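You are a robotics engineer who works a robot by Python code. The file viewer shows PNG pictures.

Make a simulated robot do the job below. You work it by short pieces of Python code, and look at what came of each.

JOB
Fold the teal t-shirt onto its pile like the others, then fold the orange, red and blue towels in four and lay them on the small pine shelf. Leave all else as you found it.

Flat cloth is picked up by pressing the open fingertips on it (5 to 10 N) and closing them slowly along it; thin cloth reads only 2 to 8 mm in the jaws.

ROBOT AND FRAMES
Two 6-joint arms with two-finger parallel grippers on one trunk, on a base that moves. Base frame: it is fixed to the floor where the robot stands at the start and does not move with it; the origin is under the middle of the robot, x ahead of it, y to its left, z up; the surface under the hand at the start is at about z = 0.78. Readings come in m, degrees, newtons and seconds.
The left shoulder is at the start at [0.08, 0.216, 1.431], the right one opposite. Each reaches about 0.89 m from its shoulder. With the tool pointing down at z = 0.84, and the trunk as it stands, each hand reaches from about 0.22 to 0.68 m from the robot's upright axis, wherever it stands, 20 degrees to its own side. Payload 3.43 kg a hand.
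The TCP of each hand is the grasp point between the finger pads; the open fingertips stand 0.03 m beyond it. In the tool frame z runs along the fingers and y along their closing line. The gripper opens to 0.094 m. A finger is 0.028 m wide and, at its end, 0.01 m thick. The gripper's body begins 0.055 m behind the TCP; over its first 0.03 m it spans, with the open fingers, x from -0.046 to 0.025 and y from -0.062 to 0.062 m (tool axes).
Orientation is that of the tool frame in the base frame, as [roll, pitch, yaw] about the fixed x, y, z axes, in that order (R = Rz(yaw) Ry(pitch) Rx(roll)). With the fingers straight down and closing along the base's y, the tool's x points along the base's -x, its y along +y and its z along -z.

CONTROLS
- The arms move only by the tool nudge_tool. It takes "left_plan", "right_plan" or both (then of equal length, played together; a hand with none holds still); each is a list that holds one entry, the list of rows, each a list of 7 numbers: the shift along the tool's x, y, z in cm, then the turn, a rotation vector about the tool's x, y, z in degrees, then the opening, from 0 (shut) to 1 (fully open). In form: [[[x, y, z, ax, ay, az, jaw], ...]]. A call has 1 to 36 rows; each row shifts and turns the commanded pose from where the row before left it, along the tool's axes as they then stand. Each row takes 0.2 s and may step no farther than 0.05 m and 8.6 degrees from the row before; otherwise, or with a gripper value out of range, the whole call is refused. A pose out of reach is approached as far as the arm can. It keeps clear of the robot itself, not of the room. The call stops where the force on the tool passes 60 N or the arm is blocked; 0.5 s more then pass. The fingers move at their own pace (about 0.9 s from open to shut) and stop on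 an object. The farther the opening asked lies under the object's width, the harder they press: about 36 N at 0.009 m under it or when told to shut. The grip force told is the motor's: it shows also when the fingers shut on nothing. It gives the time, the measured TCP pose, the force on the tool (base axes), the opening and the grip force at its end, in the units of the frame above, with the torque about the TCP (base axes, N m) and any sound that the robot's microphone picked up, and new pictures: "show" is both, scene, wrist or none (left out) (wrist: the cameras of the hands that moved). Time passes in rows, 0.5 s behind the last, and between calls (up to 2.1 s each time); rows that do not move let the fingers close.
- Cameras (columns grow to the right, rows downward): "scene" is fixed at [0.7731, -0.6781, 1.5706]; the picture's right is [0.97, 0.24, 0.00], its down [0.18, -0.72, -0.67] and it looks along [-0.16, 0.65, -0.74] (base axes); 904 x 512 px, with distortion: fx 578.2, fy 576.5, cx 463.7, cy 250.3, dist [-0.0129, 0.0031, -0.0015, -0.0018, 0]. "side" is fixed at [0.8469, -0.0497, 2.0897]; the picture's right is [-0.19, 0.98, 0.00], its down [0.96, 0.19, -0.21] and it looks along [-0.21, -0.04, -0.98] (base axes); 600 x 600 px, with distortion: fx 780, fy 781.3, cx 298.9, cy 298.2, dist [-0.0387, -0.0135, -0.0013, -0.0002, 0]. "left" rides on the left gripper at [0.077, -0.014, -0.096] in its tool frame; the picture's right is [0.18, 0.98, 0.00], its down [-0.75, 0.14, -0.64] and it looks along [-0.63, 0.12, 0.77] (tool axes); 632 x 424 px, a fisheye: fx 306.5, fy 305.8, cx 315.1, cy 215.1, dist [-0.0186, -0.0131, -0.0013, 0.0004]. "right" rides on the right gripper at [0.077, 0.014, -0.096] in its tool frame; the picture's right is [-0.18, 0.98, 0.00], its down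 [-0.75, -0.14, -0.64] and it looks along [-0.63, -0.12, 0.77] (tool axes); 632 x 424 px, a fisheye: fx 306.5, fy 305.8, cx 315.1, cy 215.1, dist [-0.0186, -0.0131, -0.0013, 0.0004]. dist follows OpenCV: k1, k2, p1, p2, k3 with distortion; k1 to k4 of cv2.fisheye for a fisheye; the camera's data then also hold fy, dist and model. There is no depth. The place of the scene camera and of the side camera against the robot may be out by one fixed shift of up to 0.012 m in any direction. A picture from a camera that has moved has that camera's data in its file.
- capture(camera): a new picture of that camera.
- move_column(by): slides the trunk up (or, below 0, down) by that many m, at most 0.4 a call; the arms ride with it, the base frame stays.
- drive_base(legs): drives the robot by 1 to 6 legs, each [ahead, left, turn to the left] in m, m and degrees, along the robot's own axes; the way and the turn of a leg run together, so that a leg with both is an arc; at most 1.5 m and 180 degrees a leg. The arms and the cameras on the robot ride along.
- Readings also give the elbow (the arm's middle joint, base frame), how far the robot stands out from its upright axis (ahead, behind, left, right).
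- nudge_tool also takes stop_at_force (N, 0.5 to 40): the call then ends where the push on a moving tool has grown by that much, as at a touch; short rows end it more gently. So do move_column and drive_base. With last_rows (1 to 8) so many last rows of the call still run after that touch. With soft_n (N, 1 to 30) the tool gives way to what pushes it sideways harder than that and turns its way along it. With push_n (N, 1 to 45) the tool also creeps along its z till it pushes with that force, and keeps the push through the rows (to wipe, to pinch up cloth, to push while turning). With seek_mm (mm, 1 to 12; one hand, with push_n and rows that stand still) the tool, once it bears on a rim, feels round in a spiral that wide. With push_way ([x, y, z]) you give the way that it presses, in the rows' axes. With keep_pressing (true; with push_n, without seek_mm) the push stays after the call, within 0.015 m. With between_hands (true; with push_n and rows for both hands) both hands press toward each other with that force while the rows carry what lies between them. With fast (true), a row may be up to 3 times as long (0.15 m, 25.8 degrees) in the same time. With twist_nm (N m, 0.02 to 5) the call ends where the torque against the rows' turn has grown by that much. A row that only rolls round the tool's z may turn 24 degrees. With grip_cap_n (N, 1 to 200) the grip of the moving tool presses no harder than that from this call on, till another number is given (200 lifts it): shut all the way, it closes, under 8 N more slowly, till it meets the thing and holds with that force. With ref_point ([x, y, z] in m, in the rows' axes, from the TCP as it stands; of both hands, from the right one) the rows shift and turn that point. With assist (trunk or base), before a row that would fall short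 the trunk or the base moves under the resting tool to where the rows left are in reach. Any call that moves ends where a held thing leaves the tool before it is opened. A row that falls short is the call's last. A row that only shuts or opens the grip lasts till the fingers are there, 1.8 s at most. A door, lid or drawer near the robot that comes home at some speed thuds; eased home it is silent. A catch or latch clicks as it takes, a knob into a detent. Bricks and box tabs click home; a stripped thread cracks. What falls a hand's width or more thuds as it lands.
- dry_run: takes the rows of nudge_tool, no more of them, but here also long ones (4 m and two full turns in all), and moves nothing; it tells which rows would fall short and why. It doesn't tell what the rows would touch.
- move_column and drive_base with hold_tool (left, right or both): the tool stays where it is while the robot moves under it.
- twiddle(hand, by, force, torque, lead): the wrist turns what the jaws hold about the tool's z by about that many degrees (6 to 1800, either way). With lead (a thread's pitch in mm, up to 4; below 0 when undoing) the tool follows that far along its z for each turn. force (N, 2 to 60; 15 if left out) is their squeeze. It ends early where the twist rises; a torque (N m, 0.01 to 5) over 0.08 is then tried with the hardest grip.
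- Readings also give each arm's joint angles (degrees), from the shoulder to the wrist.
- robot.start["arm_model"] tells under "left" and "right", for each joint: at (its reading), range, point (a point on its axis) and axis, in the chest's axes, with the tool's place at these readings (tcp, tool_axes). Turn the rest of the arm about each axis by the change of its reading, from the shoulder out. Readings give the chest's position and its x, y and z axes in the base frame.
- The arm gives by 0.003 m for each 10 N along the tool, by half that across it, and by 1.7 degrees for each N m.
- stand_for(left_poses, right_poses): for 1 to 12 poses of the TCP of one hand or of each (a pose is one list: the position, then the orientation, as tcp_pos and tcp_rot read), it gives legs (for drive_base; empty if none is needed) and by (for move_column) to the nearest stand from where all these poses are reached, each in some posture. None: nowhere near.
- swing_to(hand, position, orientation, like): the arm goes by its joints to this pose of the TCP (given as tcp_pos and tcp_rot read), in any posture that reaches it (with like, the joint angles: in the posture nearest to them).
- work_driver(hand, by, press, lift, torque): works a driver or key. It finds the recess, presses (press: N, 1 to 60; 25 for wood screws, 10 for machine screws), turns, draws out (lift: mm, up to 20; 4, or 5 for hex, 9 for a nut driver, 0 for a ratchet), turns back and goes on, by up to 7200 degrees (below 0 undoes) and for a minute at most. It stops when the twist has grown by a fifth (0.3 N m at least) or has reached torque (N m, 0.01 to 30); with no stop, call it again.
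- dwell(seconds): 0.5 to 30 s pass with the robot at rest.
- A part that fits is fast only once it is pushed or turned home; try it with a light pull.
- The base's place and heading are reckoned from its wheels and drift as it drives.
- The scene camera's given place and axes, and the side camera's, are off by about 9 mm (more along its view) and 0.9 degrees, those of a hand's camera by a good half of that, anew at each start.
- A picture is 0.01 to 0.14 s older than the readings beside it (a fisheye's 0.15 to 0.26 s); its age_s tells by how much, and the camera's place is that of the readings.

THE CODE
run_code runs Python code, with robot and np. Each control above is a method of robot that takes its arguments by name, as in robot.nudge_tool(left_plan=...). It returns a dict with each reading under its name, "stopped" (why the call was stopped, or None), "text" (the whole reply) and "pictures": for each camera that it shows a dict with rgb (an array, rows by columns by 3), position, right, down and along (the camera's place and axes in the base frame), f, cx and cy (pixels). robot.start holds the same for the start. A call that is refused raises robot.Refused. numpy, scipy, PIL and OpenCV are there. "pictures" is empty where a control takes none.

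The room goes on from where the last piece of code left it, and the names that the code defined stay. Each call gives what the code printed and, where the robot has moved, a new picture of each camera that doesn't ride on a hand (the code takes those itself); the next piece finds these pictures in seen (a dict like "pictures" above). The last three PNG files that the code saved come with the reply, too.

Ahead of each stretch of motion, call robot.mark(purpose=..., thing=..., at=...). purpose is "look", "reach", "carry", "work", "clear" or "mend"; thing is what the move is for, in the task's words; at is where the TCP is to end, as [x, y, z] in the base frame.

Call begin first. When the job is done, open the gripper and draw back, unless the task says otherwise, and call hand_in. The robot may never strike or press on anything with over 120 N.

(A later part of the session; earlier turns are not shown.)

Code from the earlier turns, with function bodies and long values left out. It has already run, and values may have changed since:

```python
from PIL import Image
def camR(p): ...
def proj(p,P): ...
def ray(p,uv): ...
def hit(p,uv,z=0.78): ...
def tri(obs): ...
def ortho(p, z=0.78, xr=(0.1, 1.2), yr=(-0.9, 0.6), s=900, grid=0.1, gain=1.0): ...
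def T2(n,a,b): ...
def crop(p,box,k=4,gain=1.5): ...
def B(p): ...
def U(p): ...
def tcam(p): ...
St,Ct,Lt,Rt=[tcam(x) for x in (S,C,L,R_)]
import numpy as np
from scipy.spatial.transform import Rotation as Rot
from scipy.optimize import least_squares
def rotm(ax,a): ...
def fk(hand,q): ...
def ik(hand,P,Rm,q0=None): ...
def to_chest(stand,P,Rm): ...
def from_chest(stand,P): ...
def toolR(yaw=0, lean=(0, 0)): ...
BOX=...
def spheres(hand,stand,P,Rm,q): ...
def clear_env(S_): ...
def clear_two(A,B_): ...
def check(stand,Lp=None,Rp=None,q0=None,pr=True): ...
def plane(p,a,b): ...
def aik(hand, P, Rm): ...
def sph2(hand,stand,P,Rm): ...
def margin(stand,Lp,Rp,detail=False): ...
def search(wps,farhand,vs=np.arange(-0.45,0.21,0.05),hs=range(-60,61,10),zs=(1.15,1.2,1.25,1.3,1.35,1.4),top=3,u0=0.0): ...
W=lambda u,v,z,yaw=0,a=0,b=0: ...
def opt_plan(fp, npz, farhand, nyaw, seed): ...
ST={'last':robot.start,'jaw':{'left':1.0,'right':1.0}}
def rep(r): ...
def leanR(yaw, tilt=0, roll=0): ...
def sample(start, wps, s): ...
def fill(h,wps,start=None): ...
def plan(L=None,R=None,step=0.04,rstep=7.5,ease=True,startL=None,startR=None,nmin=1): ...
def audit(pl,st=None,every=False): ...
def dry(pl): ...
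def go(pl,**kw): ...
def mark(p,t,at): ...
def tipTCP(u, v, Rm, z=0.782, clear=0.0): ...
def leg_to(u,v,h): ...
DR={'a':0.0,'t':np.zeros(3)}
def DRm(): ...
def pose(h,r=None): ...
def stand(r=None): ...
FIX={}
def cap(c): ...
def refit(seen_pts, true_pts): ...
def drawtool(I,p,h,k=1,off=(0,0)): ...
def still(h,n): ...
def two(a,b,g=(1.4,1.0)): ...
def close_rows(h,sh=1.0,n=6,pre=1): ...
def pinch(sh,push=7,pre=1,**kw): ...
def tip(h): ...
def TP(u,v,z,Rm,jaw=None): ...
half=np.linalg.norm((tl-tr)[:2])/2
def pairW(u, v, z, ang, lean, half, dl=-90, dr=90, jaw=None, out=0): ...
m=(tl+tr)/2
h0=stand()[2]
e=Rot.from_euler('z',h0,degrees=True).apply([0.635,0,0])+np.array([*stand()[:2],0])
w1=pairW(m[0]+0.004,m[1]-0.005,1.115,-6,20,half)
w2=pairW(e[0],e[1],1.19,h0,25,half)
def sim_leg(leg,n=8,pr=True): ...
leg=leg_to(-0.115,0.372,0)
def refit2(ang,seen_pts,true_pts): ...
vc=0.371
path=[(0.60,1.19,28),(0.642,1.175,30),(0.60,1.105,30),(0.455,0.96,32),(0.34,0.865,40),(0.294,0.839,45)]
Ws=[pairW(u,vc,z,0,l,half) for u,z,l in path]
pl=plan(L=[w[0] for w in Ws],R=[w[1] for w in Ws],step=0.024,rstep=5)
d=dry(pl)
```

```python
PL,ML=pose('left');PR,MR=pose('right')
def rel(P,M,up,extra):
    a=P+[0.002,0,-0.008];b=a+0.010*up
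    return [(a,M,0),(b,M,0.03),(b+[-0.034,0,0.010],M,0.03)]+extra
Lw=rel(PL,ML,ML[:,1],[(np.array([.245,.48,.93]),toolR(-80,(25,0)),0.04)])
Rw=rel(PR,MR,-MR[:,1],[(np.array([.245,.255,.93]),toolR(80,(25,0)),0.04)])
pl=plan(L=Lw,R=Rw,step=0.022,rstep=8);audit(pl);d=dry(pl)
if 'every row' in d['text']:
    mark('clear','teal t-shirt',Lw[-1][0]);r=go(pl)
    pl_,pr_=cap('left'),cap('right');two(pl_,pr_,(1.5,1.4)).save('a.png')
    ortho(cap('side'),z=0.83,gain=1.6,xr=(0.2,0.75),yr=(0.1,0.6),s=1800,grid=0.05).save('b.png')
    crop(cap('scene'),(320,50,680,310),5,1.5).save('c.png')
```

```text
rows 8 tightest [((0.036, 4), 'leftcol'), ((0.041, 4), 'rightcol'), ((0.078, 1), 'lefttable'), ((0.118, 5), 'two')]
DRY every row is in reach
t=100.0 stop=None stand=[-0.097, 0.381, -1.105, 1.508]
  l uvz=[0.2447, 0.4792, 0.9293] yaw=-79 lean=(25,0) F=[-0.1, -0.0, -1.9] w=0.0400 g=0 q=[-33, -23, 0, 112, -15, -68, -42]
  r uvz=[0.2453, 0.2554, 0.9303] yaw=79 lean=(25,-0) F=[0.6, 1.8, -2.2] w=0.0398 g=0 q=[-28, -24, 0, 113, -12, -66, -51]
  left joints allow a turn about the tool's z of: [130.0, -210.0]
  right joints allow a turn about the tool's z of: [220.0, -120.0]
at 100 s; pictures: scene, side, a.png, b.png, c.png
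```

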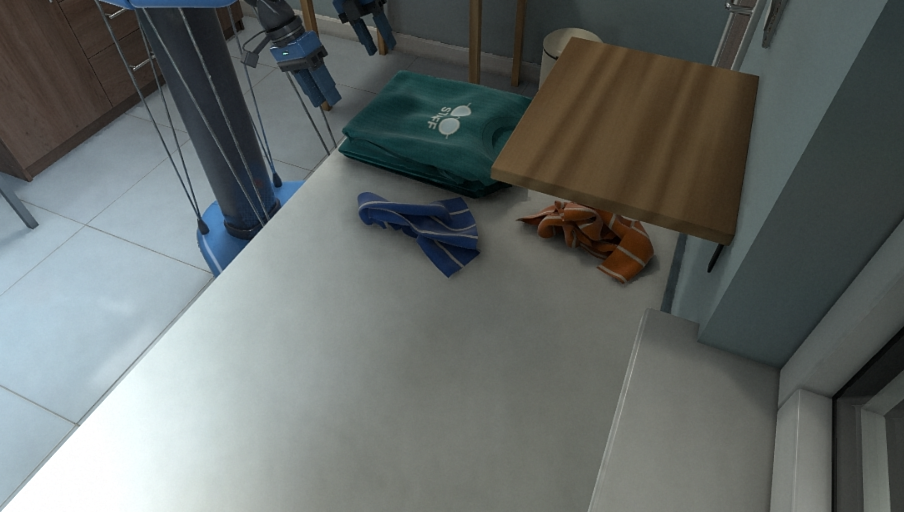

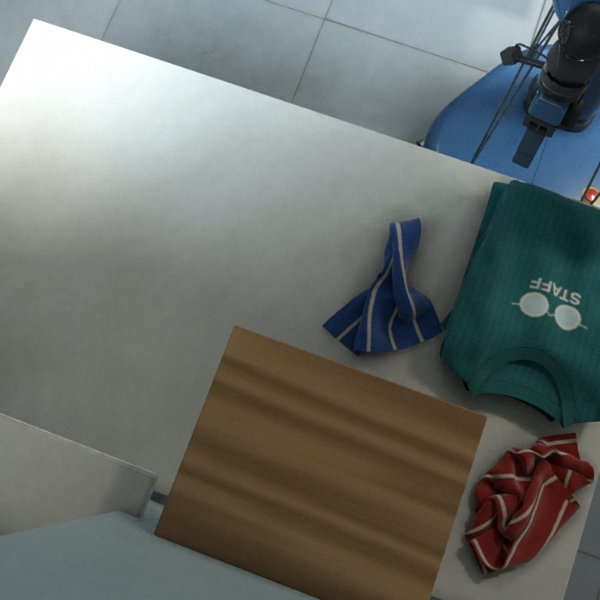

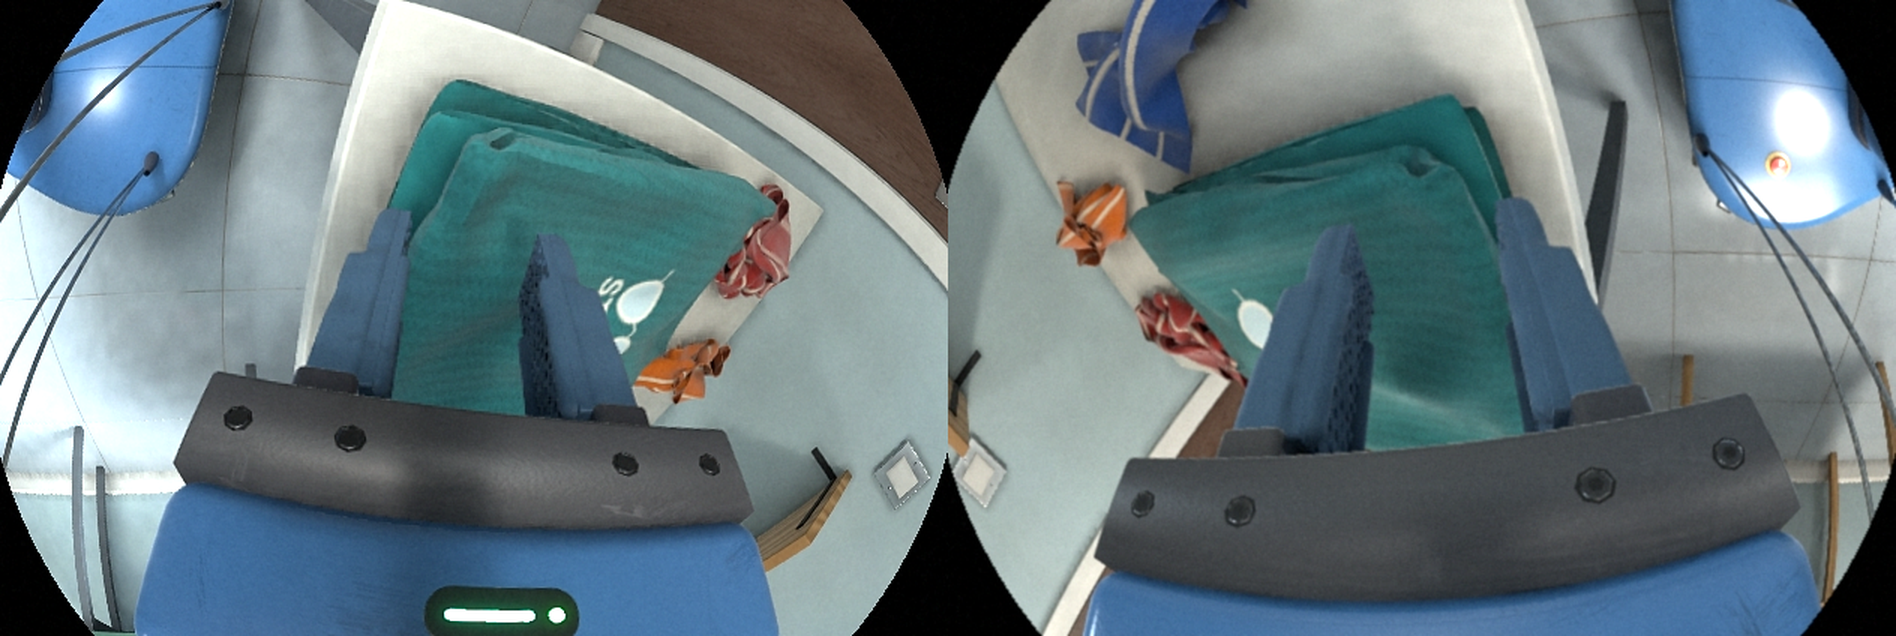

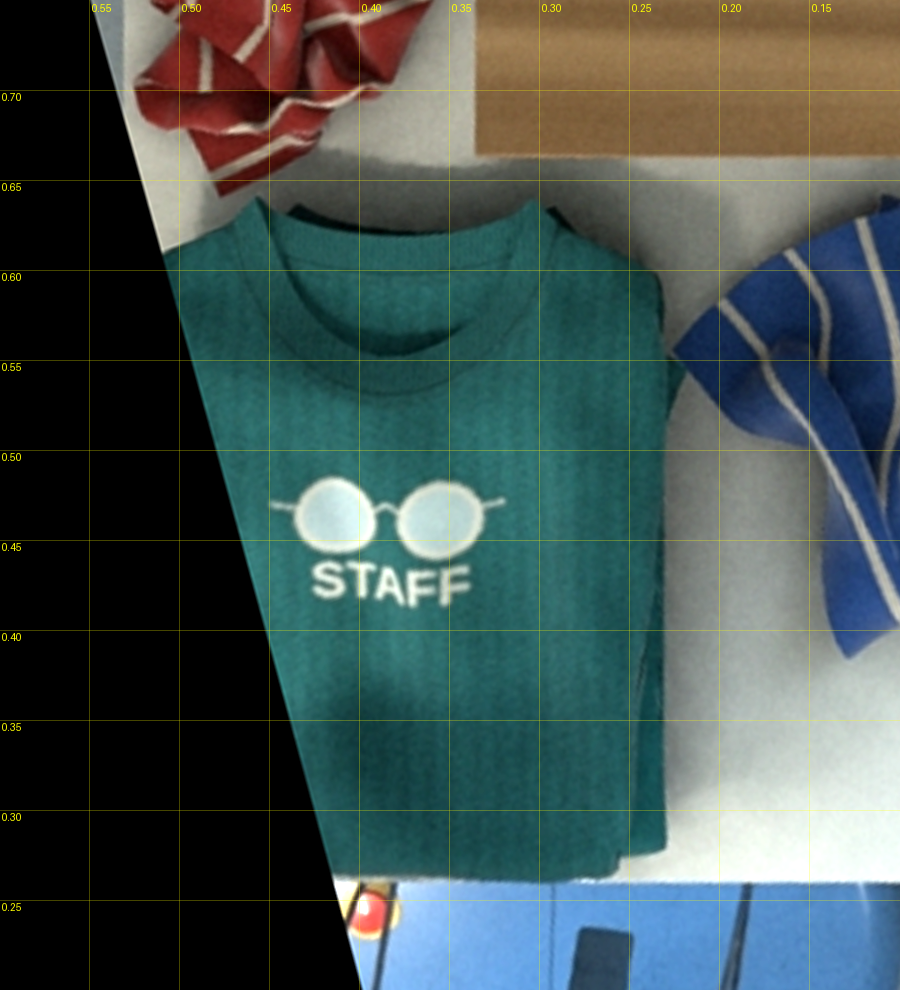

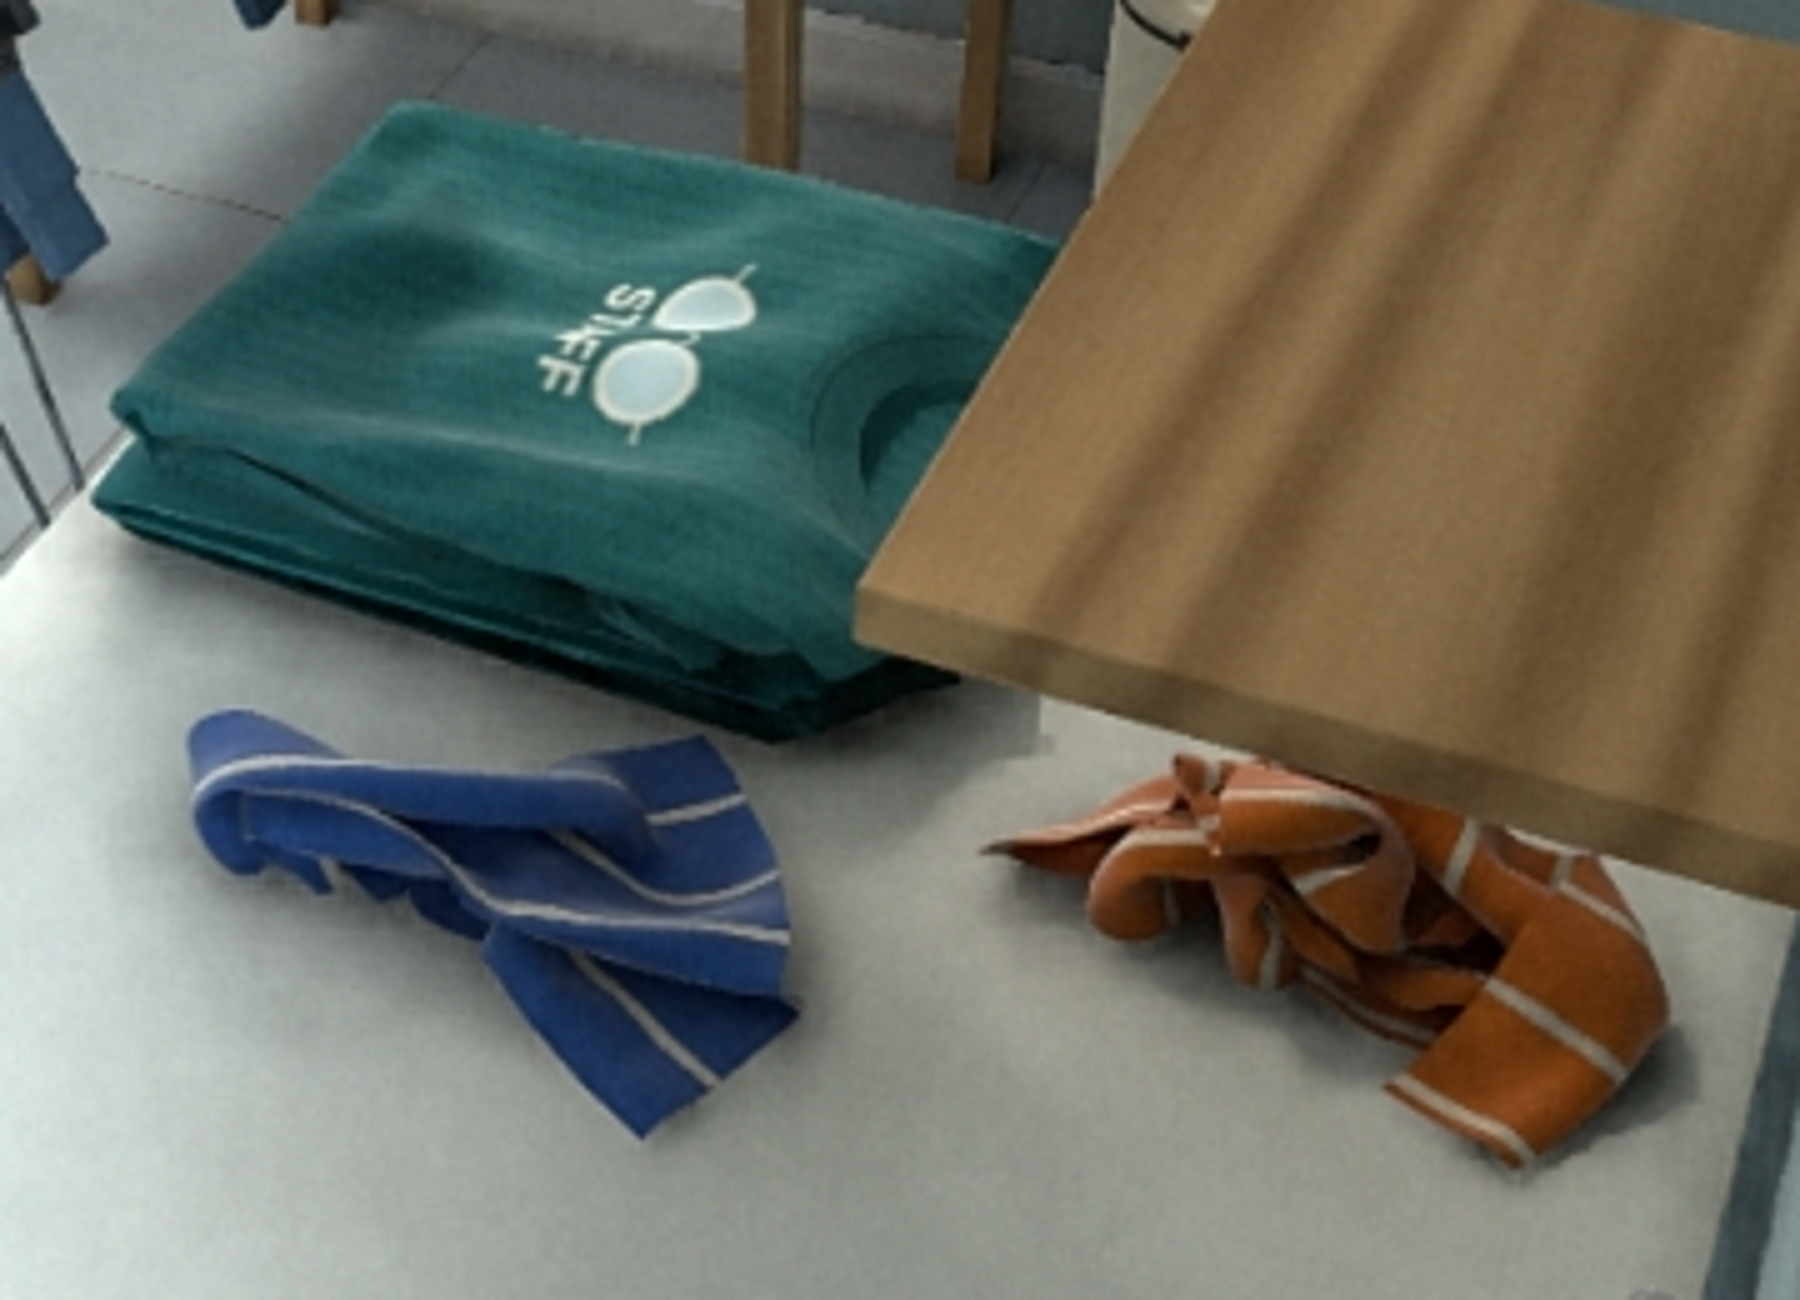

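```python
leg=leg_to(-0.02,-0.15,0)
if sim_leg(leg,4)>0.03:
    mark('reach','orange towel',(0.32,-0.05,0.93))
    r=rep(robot.drive_base(legs=[leg]))
    r=rep(robot.move_column(by=-0.12,hold_tool='both'))
    pl_,pr_=cap('left'),cap('right')
    A=ortho(pl_,z=0.78,gain=1.4,xr=(0.1,1.0),yr=(-0.75,0.4),s=800,grid=0.05);B_=ortho(pr_,z=0.78,gain=1.0,xr=(0.1,1.0),yr=(-0.75,0.4),s=800,grid=0.05)
    Image.fromarray(np.hstack([np.array(A),np.array(B_)])).save('c.png')
```

```text
[-0.1, 0.38, -1.11, 1.51] [0.24, 0.48, 0.93] [0.25, 0.26, 0.93] room 0.179
[-0.08, 0.25, -0.83, 1.51] [0.26, 0.35, 0.93] [0.26, 0.12, 0.93] room 0.175
[-0.06, 0.12, -0.55, 1.51] [0.28, 0.22, 0.93] [0.28, -0.01, 0.93] room 0.173
[-0.04, -0.02, -0.28, 1.51] [0.3, 0.09, 0.93] [0.3, -0.14, 0.93] room 0.172
[-0.02, -0.15, 0.0, 1.51] [0.32, -0.05, 0.93] [0.32, -0.27, 0.93] room 0.172
t=103.2 stop=None stand=[-0.018, -0.152, 0.557, 1.508]
  l uvz=[0.3209, -0.0435, 0.9296] yaw=-77 lean=(25,1) F=[-1.2, -0.8, -1.3] w=0.0400 g=0 q=[-33, -23, 0, 112, -15, -68, -42]
  r uvz=[0.3278, -0.2674, 0.9298] yaw=81 lean=(25,1) F=[1.3, 1.4, -2.2] w=0.0398 g=0 q=[-28, -24, 0, 112, -12, -66, -51]
t=105.5 stop=None stand=[-0.019, -0.15, 0.557, 1.388]
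  l uvz=[0.3203, -0.0416, 0.9304] yaw=-77 lean=(25,1) F=[-2.6, -2.0, -2.9] w=0.0400 g=0 q=[-33, -22, 0, 133, -14, -90, -48]
  r uvz=[0.3275, -0.2659, 0.9305] yaw=81 lean=(25,1) F=[1.4, 1.5, -1.0] w=0.0398 g=0 q=[-28, -23, 0, 134, -11, -88, -55]
at 106 s; pictures: scene, side, c.png
```

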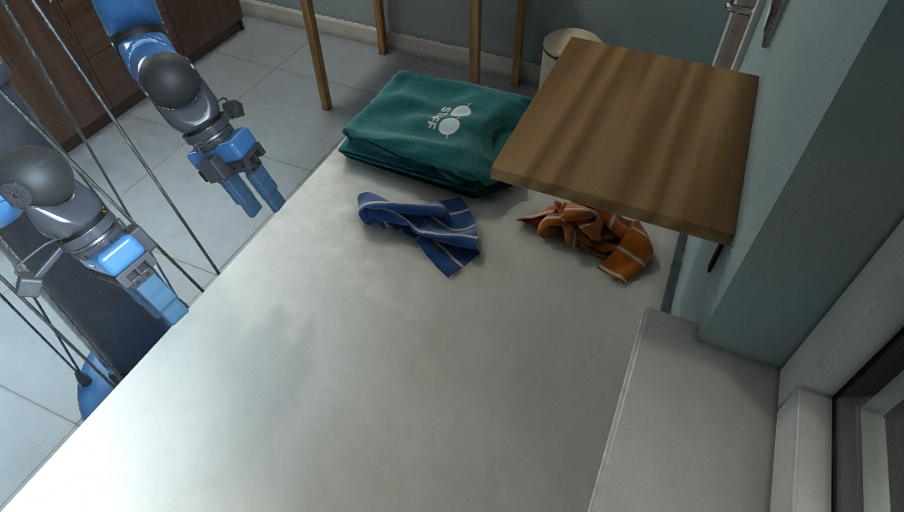

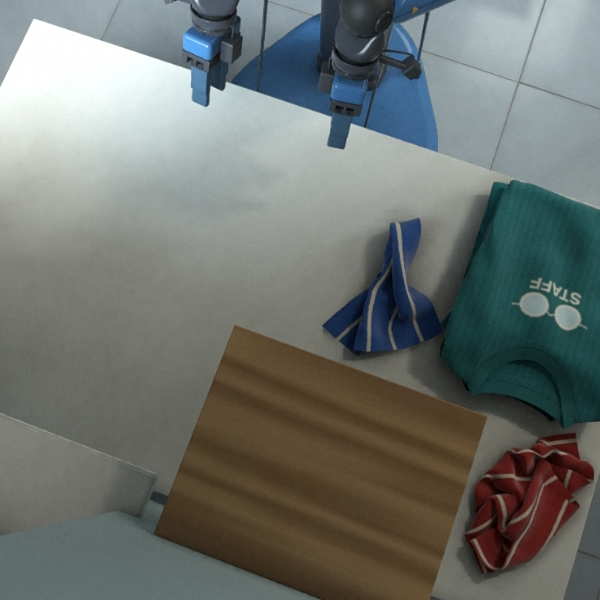

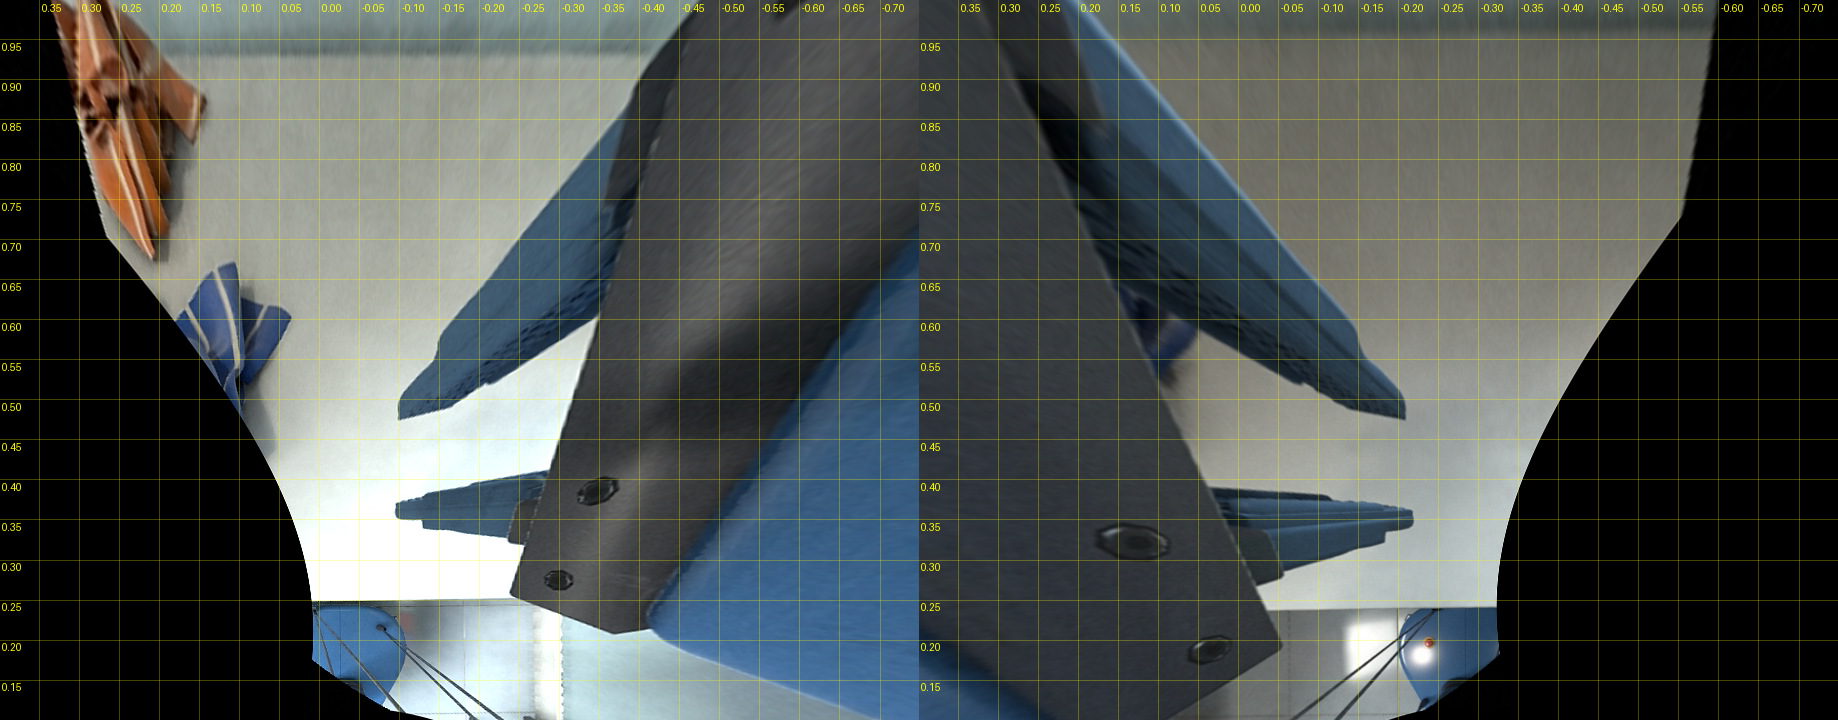

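```python
pairs=[((354.5,128.5),(253.5,242),.783),((304.5,343),(464.5,290),.783),((322.5,326),(449.5,277),.784),((146.5,355),(471,444),.783),((131.5,266.5),(353,461),.783)]
known=[(hit(St,a,z),b) for a,b,z in pairs]+[(np.array([.245,-.530,.783]),(19,499)),(np.array([.661,-.032,.783]),(464.5,316))]
free=[((235.2,325.3),(492,168)),((486,416),(572,38)),((154,535),(735,235)),((155.5,474),(648,309))]
def adj(p,x):
    q=dict(p);Rm=Rot.from_rotvec(x[3:6]).as_matrix();q['position']=p['position']+x[:3]
    for k in('right','down','along'): q[k]=Rm@p[k]
    return q
def res(x):
    q=adj(Ct,x);r=[proj(q,P)-b for P,b in known]
    for (a,b),z in zip(free,(x[6],x[6],x[6],x[7])): r.append(proj(q,hit(St,a,z))-b)
    return np.r_[np.concatenate(r),x[:3]/0.008,x[3:6]/0.012]
s=least_squares(res,np.r_[np.zeros(6),1.13,1.02]);print(s.x.round(4),np.abs(s.fun).round(1))
q=adj(Ct,s.x);FIX['scene']={k:q[k] for k in('position','right','down','along')}
for a,b in free[:3]: print(hit(St,a,s.x[6]).round(3))
Cn=cap('scene');Sn=cap('side');print('orange tip',hit(Cn,(516,220),0.79).round(3))
A=drawtool(drawtool(crop(Cn,(100,130,330,350),4,1.2),Cn,'left',4,(100,130)),Cn,'right',4,(100,130));B_=drawtool(drawtool(crop(Sn,(160,0,400,220),4,1.2),Sn,'left',4,(160,0)),Sn,'right',4,(160,0))
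Image.fromarray(np.hstack([np.array(A),np.array(B_)])).save('a.png')
Rg=leanR(8,25)
pl=plan(L=[TP(.52,.09,.89,toolR(-30,(25,2)),0.05),TP(.665,.188,.86,Rg,0.05)],R=[((.34,-.32,.945),toolR(70,(22,0))),((.36,-.40,.96),toolR(55,(20,0)))],rstep=8.3);audit(pl);d=dry(pl)
```

```text
[ 7.6000e-03  1.2800e-02 -1.0200e-02  7.0000e-04 -4.2000e-03  8.0000e-03
  1.1309e+00  1.0258e+00] [0.9 0.1 0.9 1.4 0.2 0.7 1.1 0.7 2.6 1.1 0.9 0.8 1.6 0.6 0.4 0.1 0.1 0.3
 1.  0.7 2.1 0.6 1.  1.6 1.3 0.1 0.3 0.7]
[ 0.706 -0.054  1.131]
[0.707 0.274 1.131]
[ 0.975 -0.055  1.131]
orange tip [0.667 0.207 0.79 ]
rows 12 tightest [((0.022, 12), 'rightcol'), ((0.04, 8), 'rightel'), ((0.043, 4), 'leftcol'), ((0.062, 12), 'rightj6')]
DRY every row is in reach
at 106 s; pictures: scene, side, a.png
```

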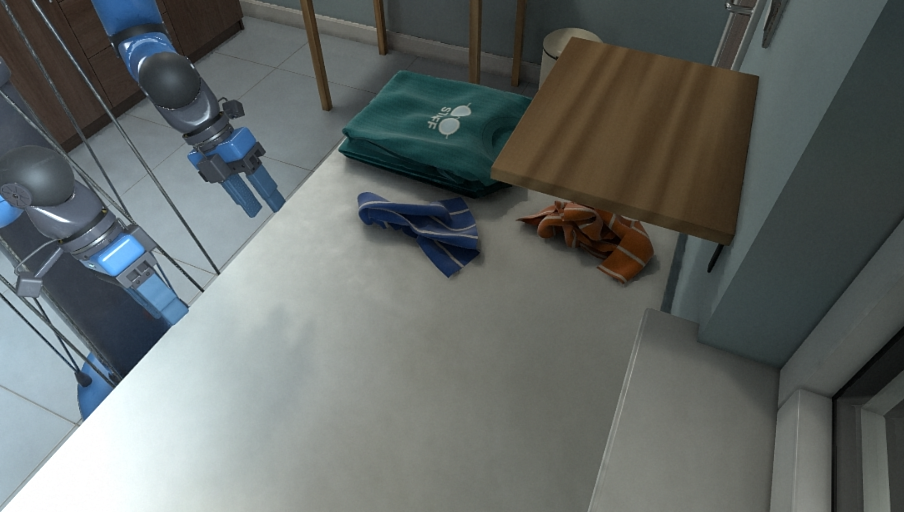

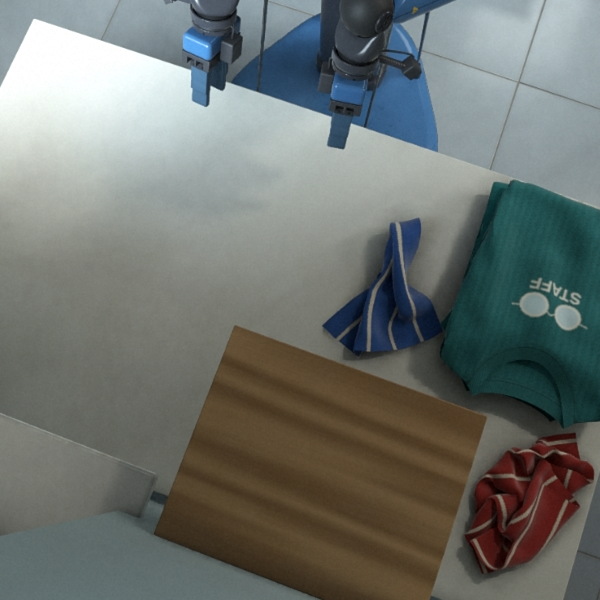

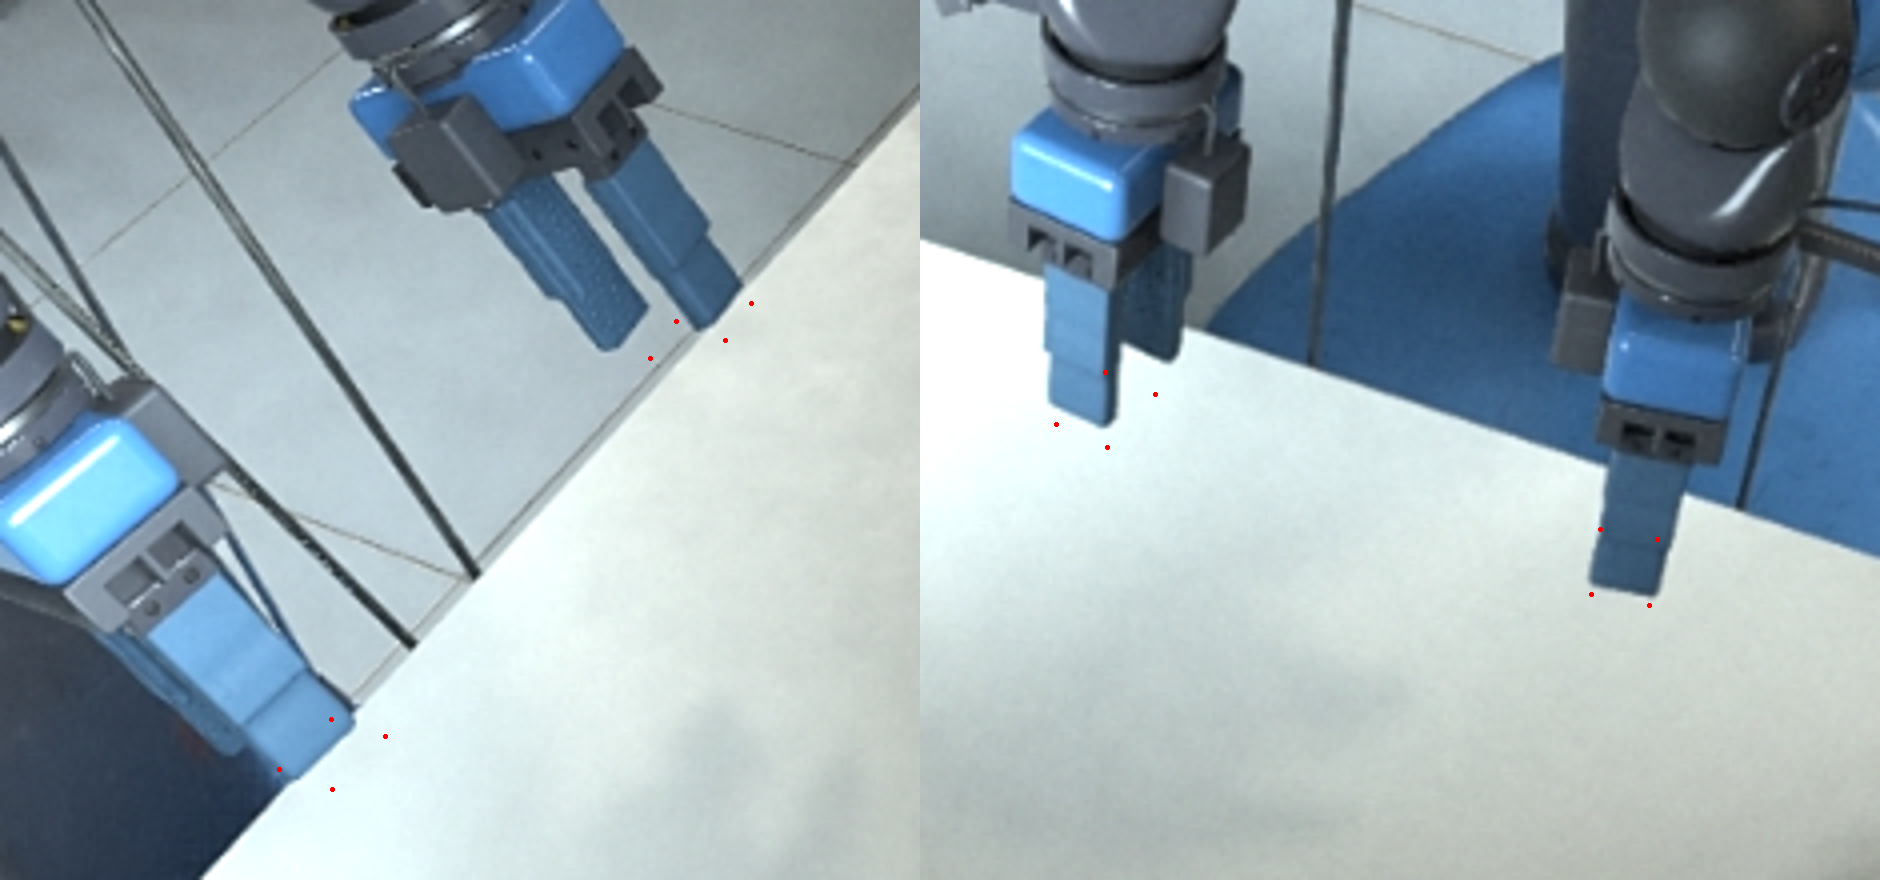

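```python
m_=(tip('left')+tip('right'))[:2]/2
refit2(-0.5,[m_],[m_+[-0.013,0.0]])
pl=plan(L=[TP(.52,.10,.89,toolR(-30,(25,2)),0.05),TP(.668,.20,.86,Rg,0.05)],rstep=8.3);audit(pl);d=dry(pl)
if 'every row' in d['text']:
    mark('reach','orange towel',(.655,.2,.887));r=go(pl)
    pl_=cap('left');drawtool(crop(pl_,(0,0,632,424),2,1.4),pl_,'left',2).save('a.png')
    ortho(pl_,z=0.79,gain=1.5,xr=(0.58,0.95),yr=(0.03,0.40),s=2600,grid=0.02).save('b.png')
    Cn=cap('scene');drawtool(crop(Cn,(420,120,680,310),5,1.5),Cn,'left',5,(420,120)).save('c.png')
```

```text
drift 0.0 [-0.008  -0.0071  0.    ] res [[0.0, 0.0]]
rows 13 tightest [((0.042, 4), 'leftcol'), ((0.05, 0), 'rightcol'), ((0.052, 0), 'rightel'), ((0.061, 13), 'leftreach')]
DRY every row is in reach
t=108.7 stop=None stand=[-0.032, -0.147, 0.057, 1.388]
  l uvz=[0.6552, 0.1979, 0.8861] yaw=8 lean=(25,3) F=[-0.1, -1.7, 0.5] w=0.0510 g=0 q=[13, 30, 0, 62, 2, -68, -5]
  r uvz=[0.3134, -0.2658, 0.93] yaw=81 lean=(25,0) F=[1.4, 1.5, -0.9] w=0.0398 g=0 q=[-28, -23, 0, 134, -11, -88, -55]
  left joints allow a turn about the tool's z of: [160.0, -170.0]
at 109 s; pictures: scene, side, a.png, b.png, c.png
```

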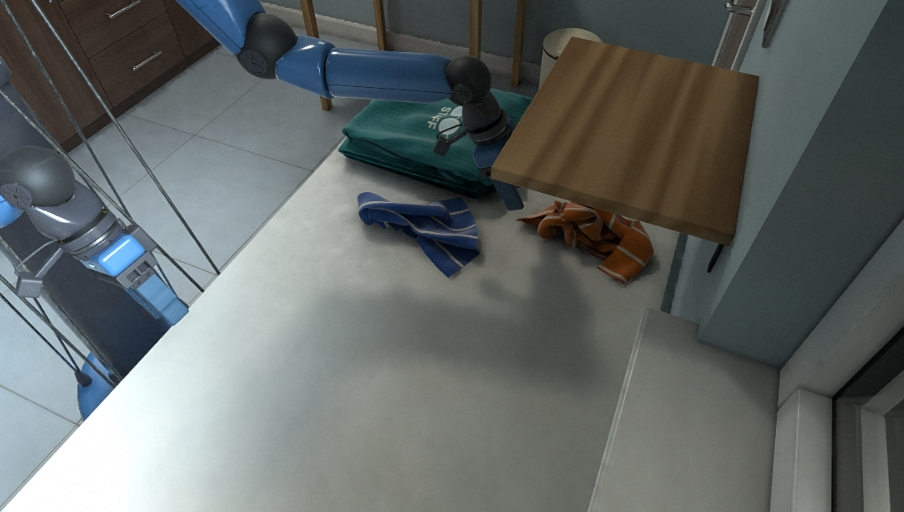

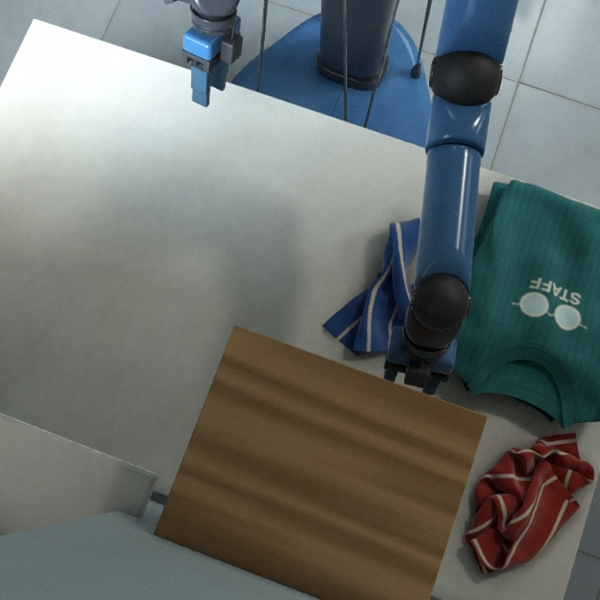

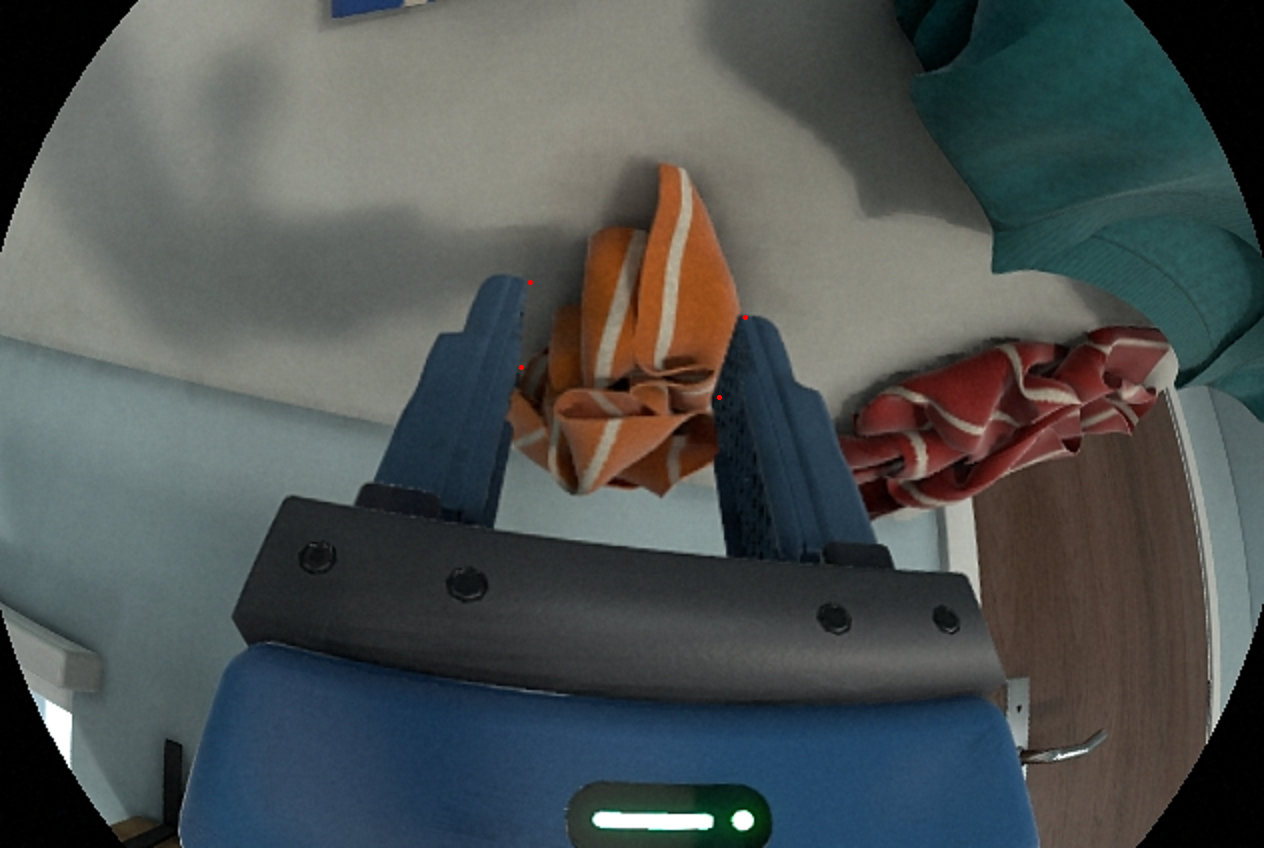

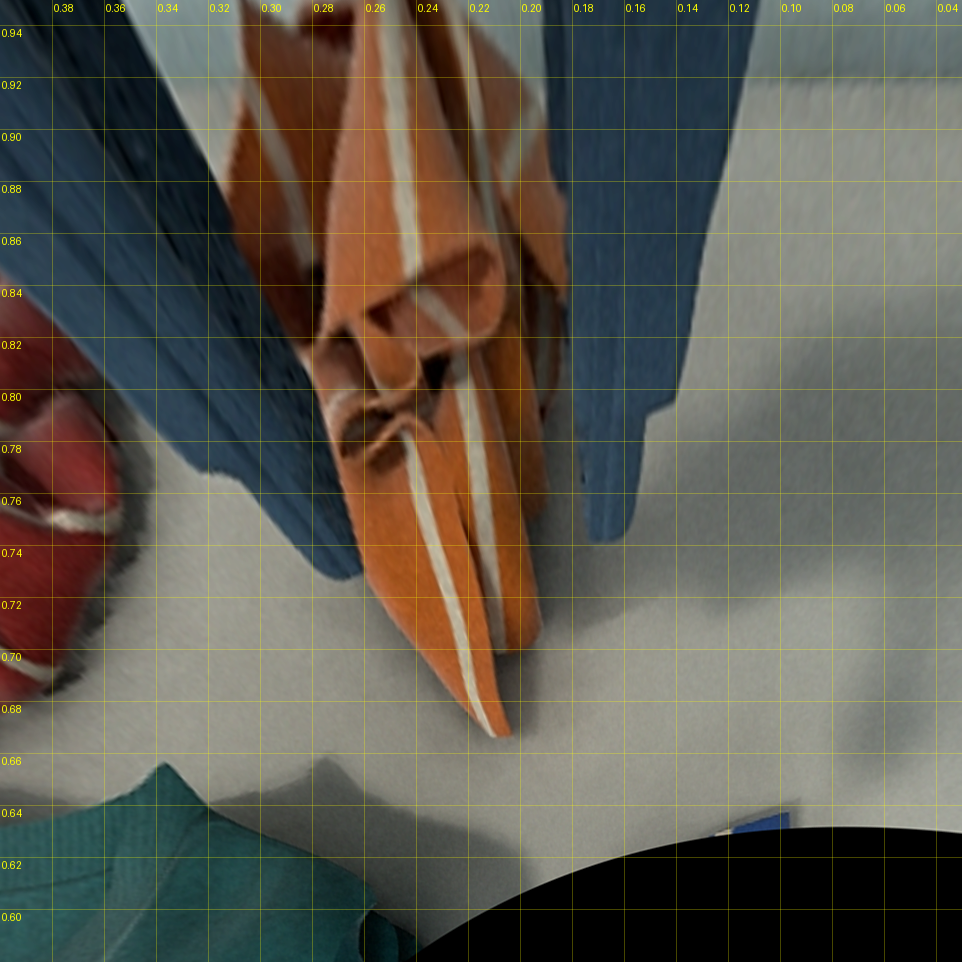

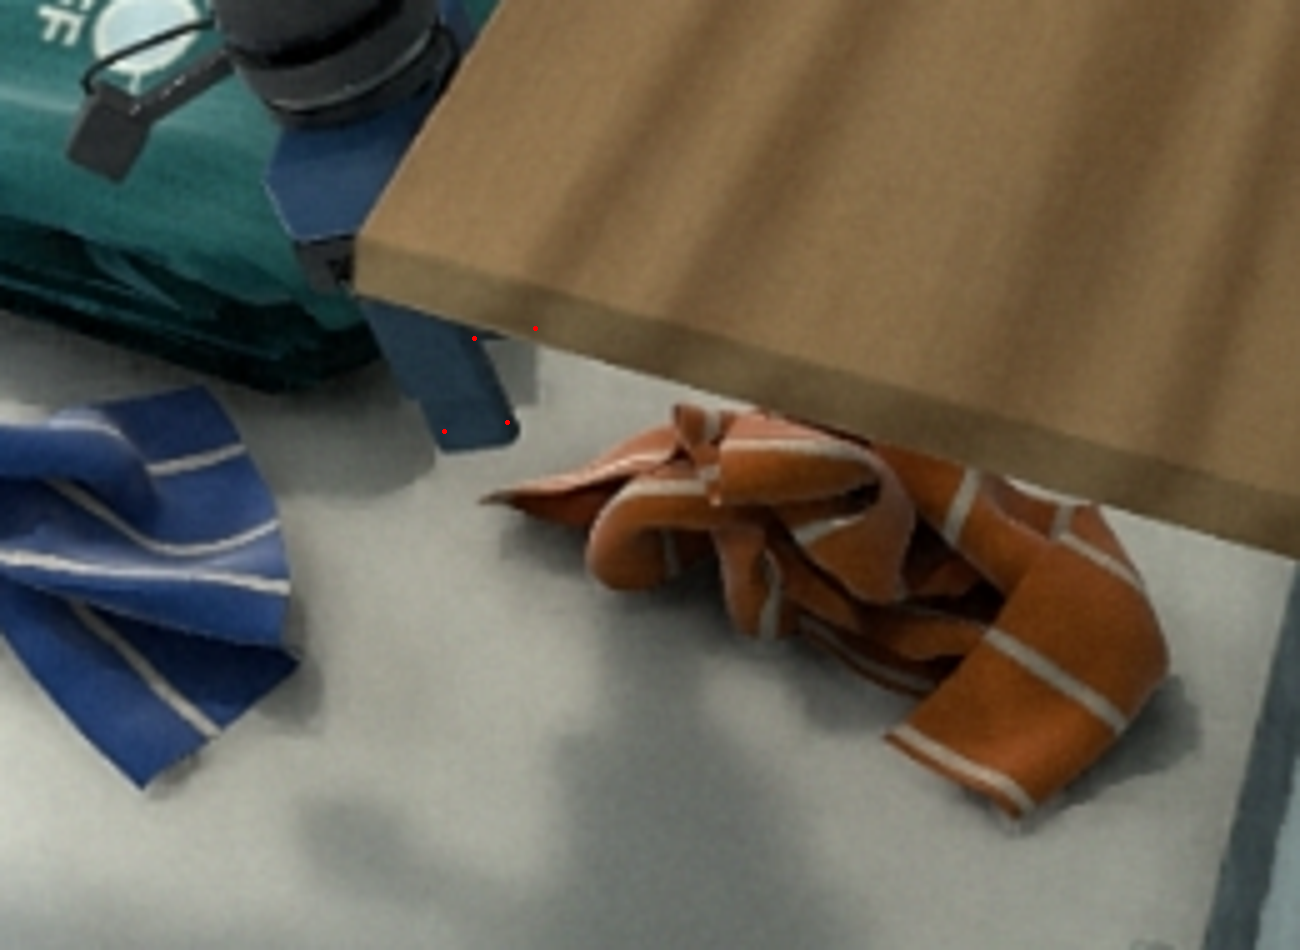

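```python
print(tri([(pl_,(330.5,82)),(Cn,(516.2,220))]))
Rg=leanR(17,26);Pg=tipTCP(0.681,0.214,Rg,z=0.780,clear=0.006)
pl=plan(L=[(Pg+[-0.004,-0.002,0.03],Rg,0.042),(Pg,Rg,0.042)],step=0.03);audit(pl);d=dry(pl)
def grip(h,push=5,pre=3,sh=0.0,n=4):
    r=robot.nudge_tool(**{h+'_plan':still(h,pre)},push_n=push);rep(r)
    rows=close_rows(h,sh,n=n,pre=0)[:-1]
    r=robot.nudge_tool(**{h+'_plan':[rows]});ST['jaw'][h]=0.0
    return rep(r)
if 'every row' in d['text']:
    mark('reach','orange towel',Pg);r=go(pl)
    pl_=cap('left');crop(pl_,(0,0,632,424),2,1.4).save('a.png')
    if not r['stopped']:
        r=grip('left')
        pl_=cap('left');crop(pl_,(0,0,632,424),2,1.4).save('b.png')
```

```text
(array([0.66756741, 0.20455676, 0.79105665]), [0.0010334142508016916, 0.0010279193490886345])
rows 4 tightest [((0.013, 4), 'leftreach'), ((0.05, 0), 'rightcol'), ((0.052, 0), 'rightel')]
DRY every row is in reach
t=109.9 stop=None stand=[-0.031, -0.147, 0.057, 1.388]
  l uvz=[0.6683, 0.2108, 0.8178] yaw=17 lean=(25,8) F=[-0.6, -2.4, -0.5] w=0.0420 g=0 q=[12, 38, 0, 37, -3, -48, 7]
  r uvz=[0.3136, -0.2658, 0.9299] yaw=81 lean=(25,0) F=[1.1, 1.4, -1.1] w=0.0398 g=0 q=[-28, -23, 0, 134, -11, -88, -55]
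  left joints allow a turn about the tool's z of: [180.0, -160.0]
t=110.9 stop=None stand=[-0.032, -0.147, 0.057, 1.388]
  l uvz=[0.6704, 0.2115, 0.8138] yaw=17 lean=(25,8) F=[-0.1, -0.9, -0.7] w=0.0420 g=0 q=[12, 39, 0, 33, -3, -46, 7]
  r uvz=[0.3136, -0.2658, 0.9299] yaw=81 lean=(25,0) F=[1.1, 1.4, -1.1] w=0.0398 g=0 q=[-28, -23, 0, 134, -11, -88, -55]
  left_mean force: [-0.14, -1.63, -0.63]
  right_mean force: [1.3, 1.2, -1.2]
  left joints allow a turn about the tool's z of: [180.0, -160.0]
t=113.1 stop=None stand=[-0.032, -0.147, 0.057, 1.388]
  l uvz=[0.6707, 0.2115, 0.8134] yaw=17 lean=(25,8) F=[-0.7, -2.5, -1.0] w=0.0019 g=36 q=[12, 39, 0, 33, -3, -46, 7]
  r uvz=[0.3135, -0.2658, 0.9299] yaw=81 lean=(25,0) F=[1.1, 1.4, -1.2] w=0.0398 g=0 q=[-28, -23, 0, 134, -11, -88, -55]
  left_mean force: [-0.94, -1.7, -0.94]
  right_mean force: [1.33, 1.19, -1.2]
  left joints allow a turn about the tool's z of: [180.0, -160.0]
at 113 s; pictures: scene, side, a.png, b.png
```

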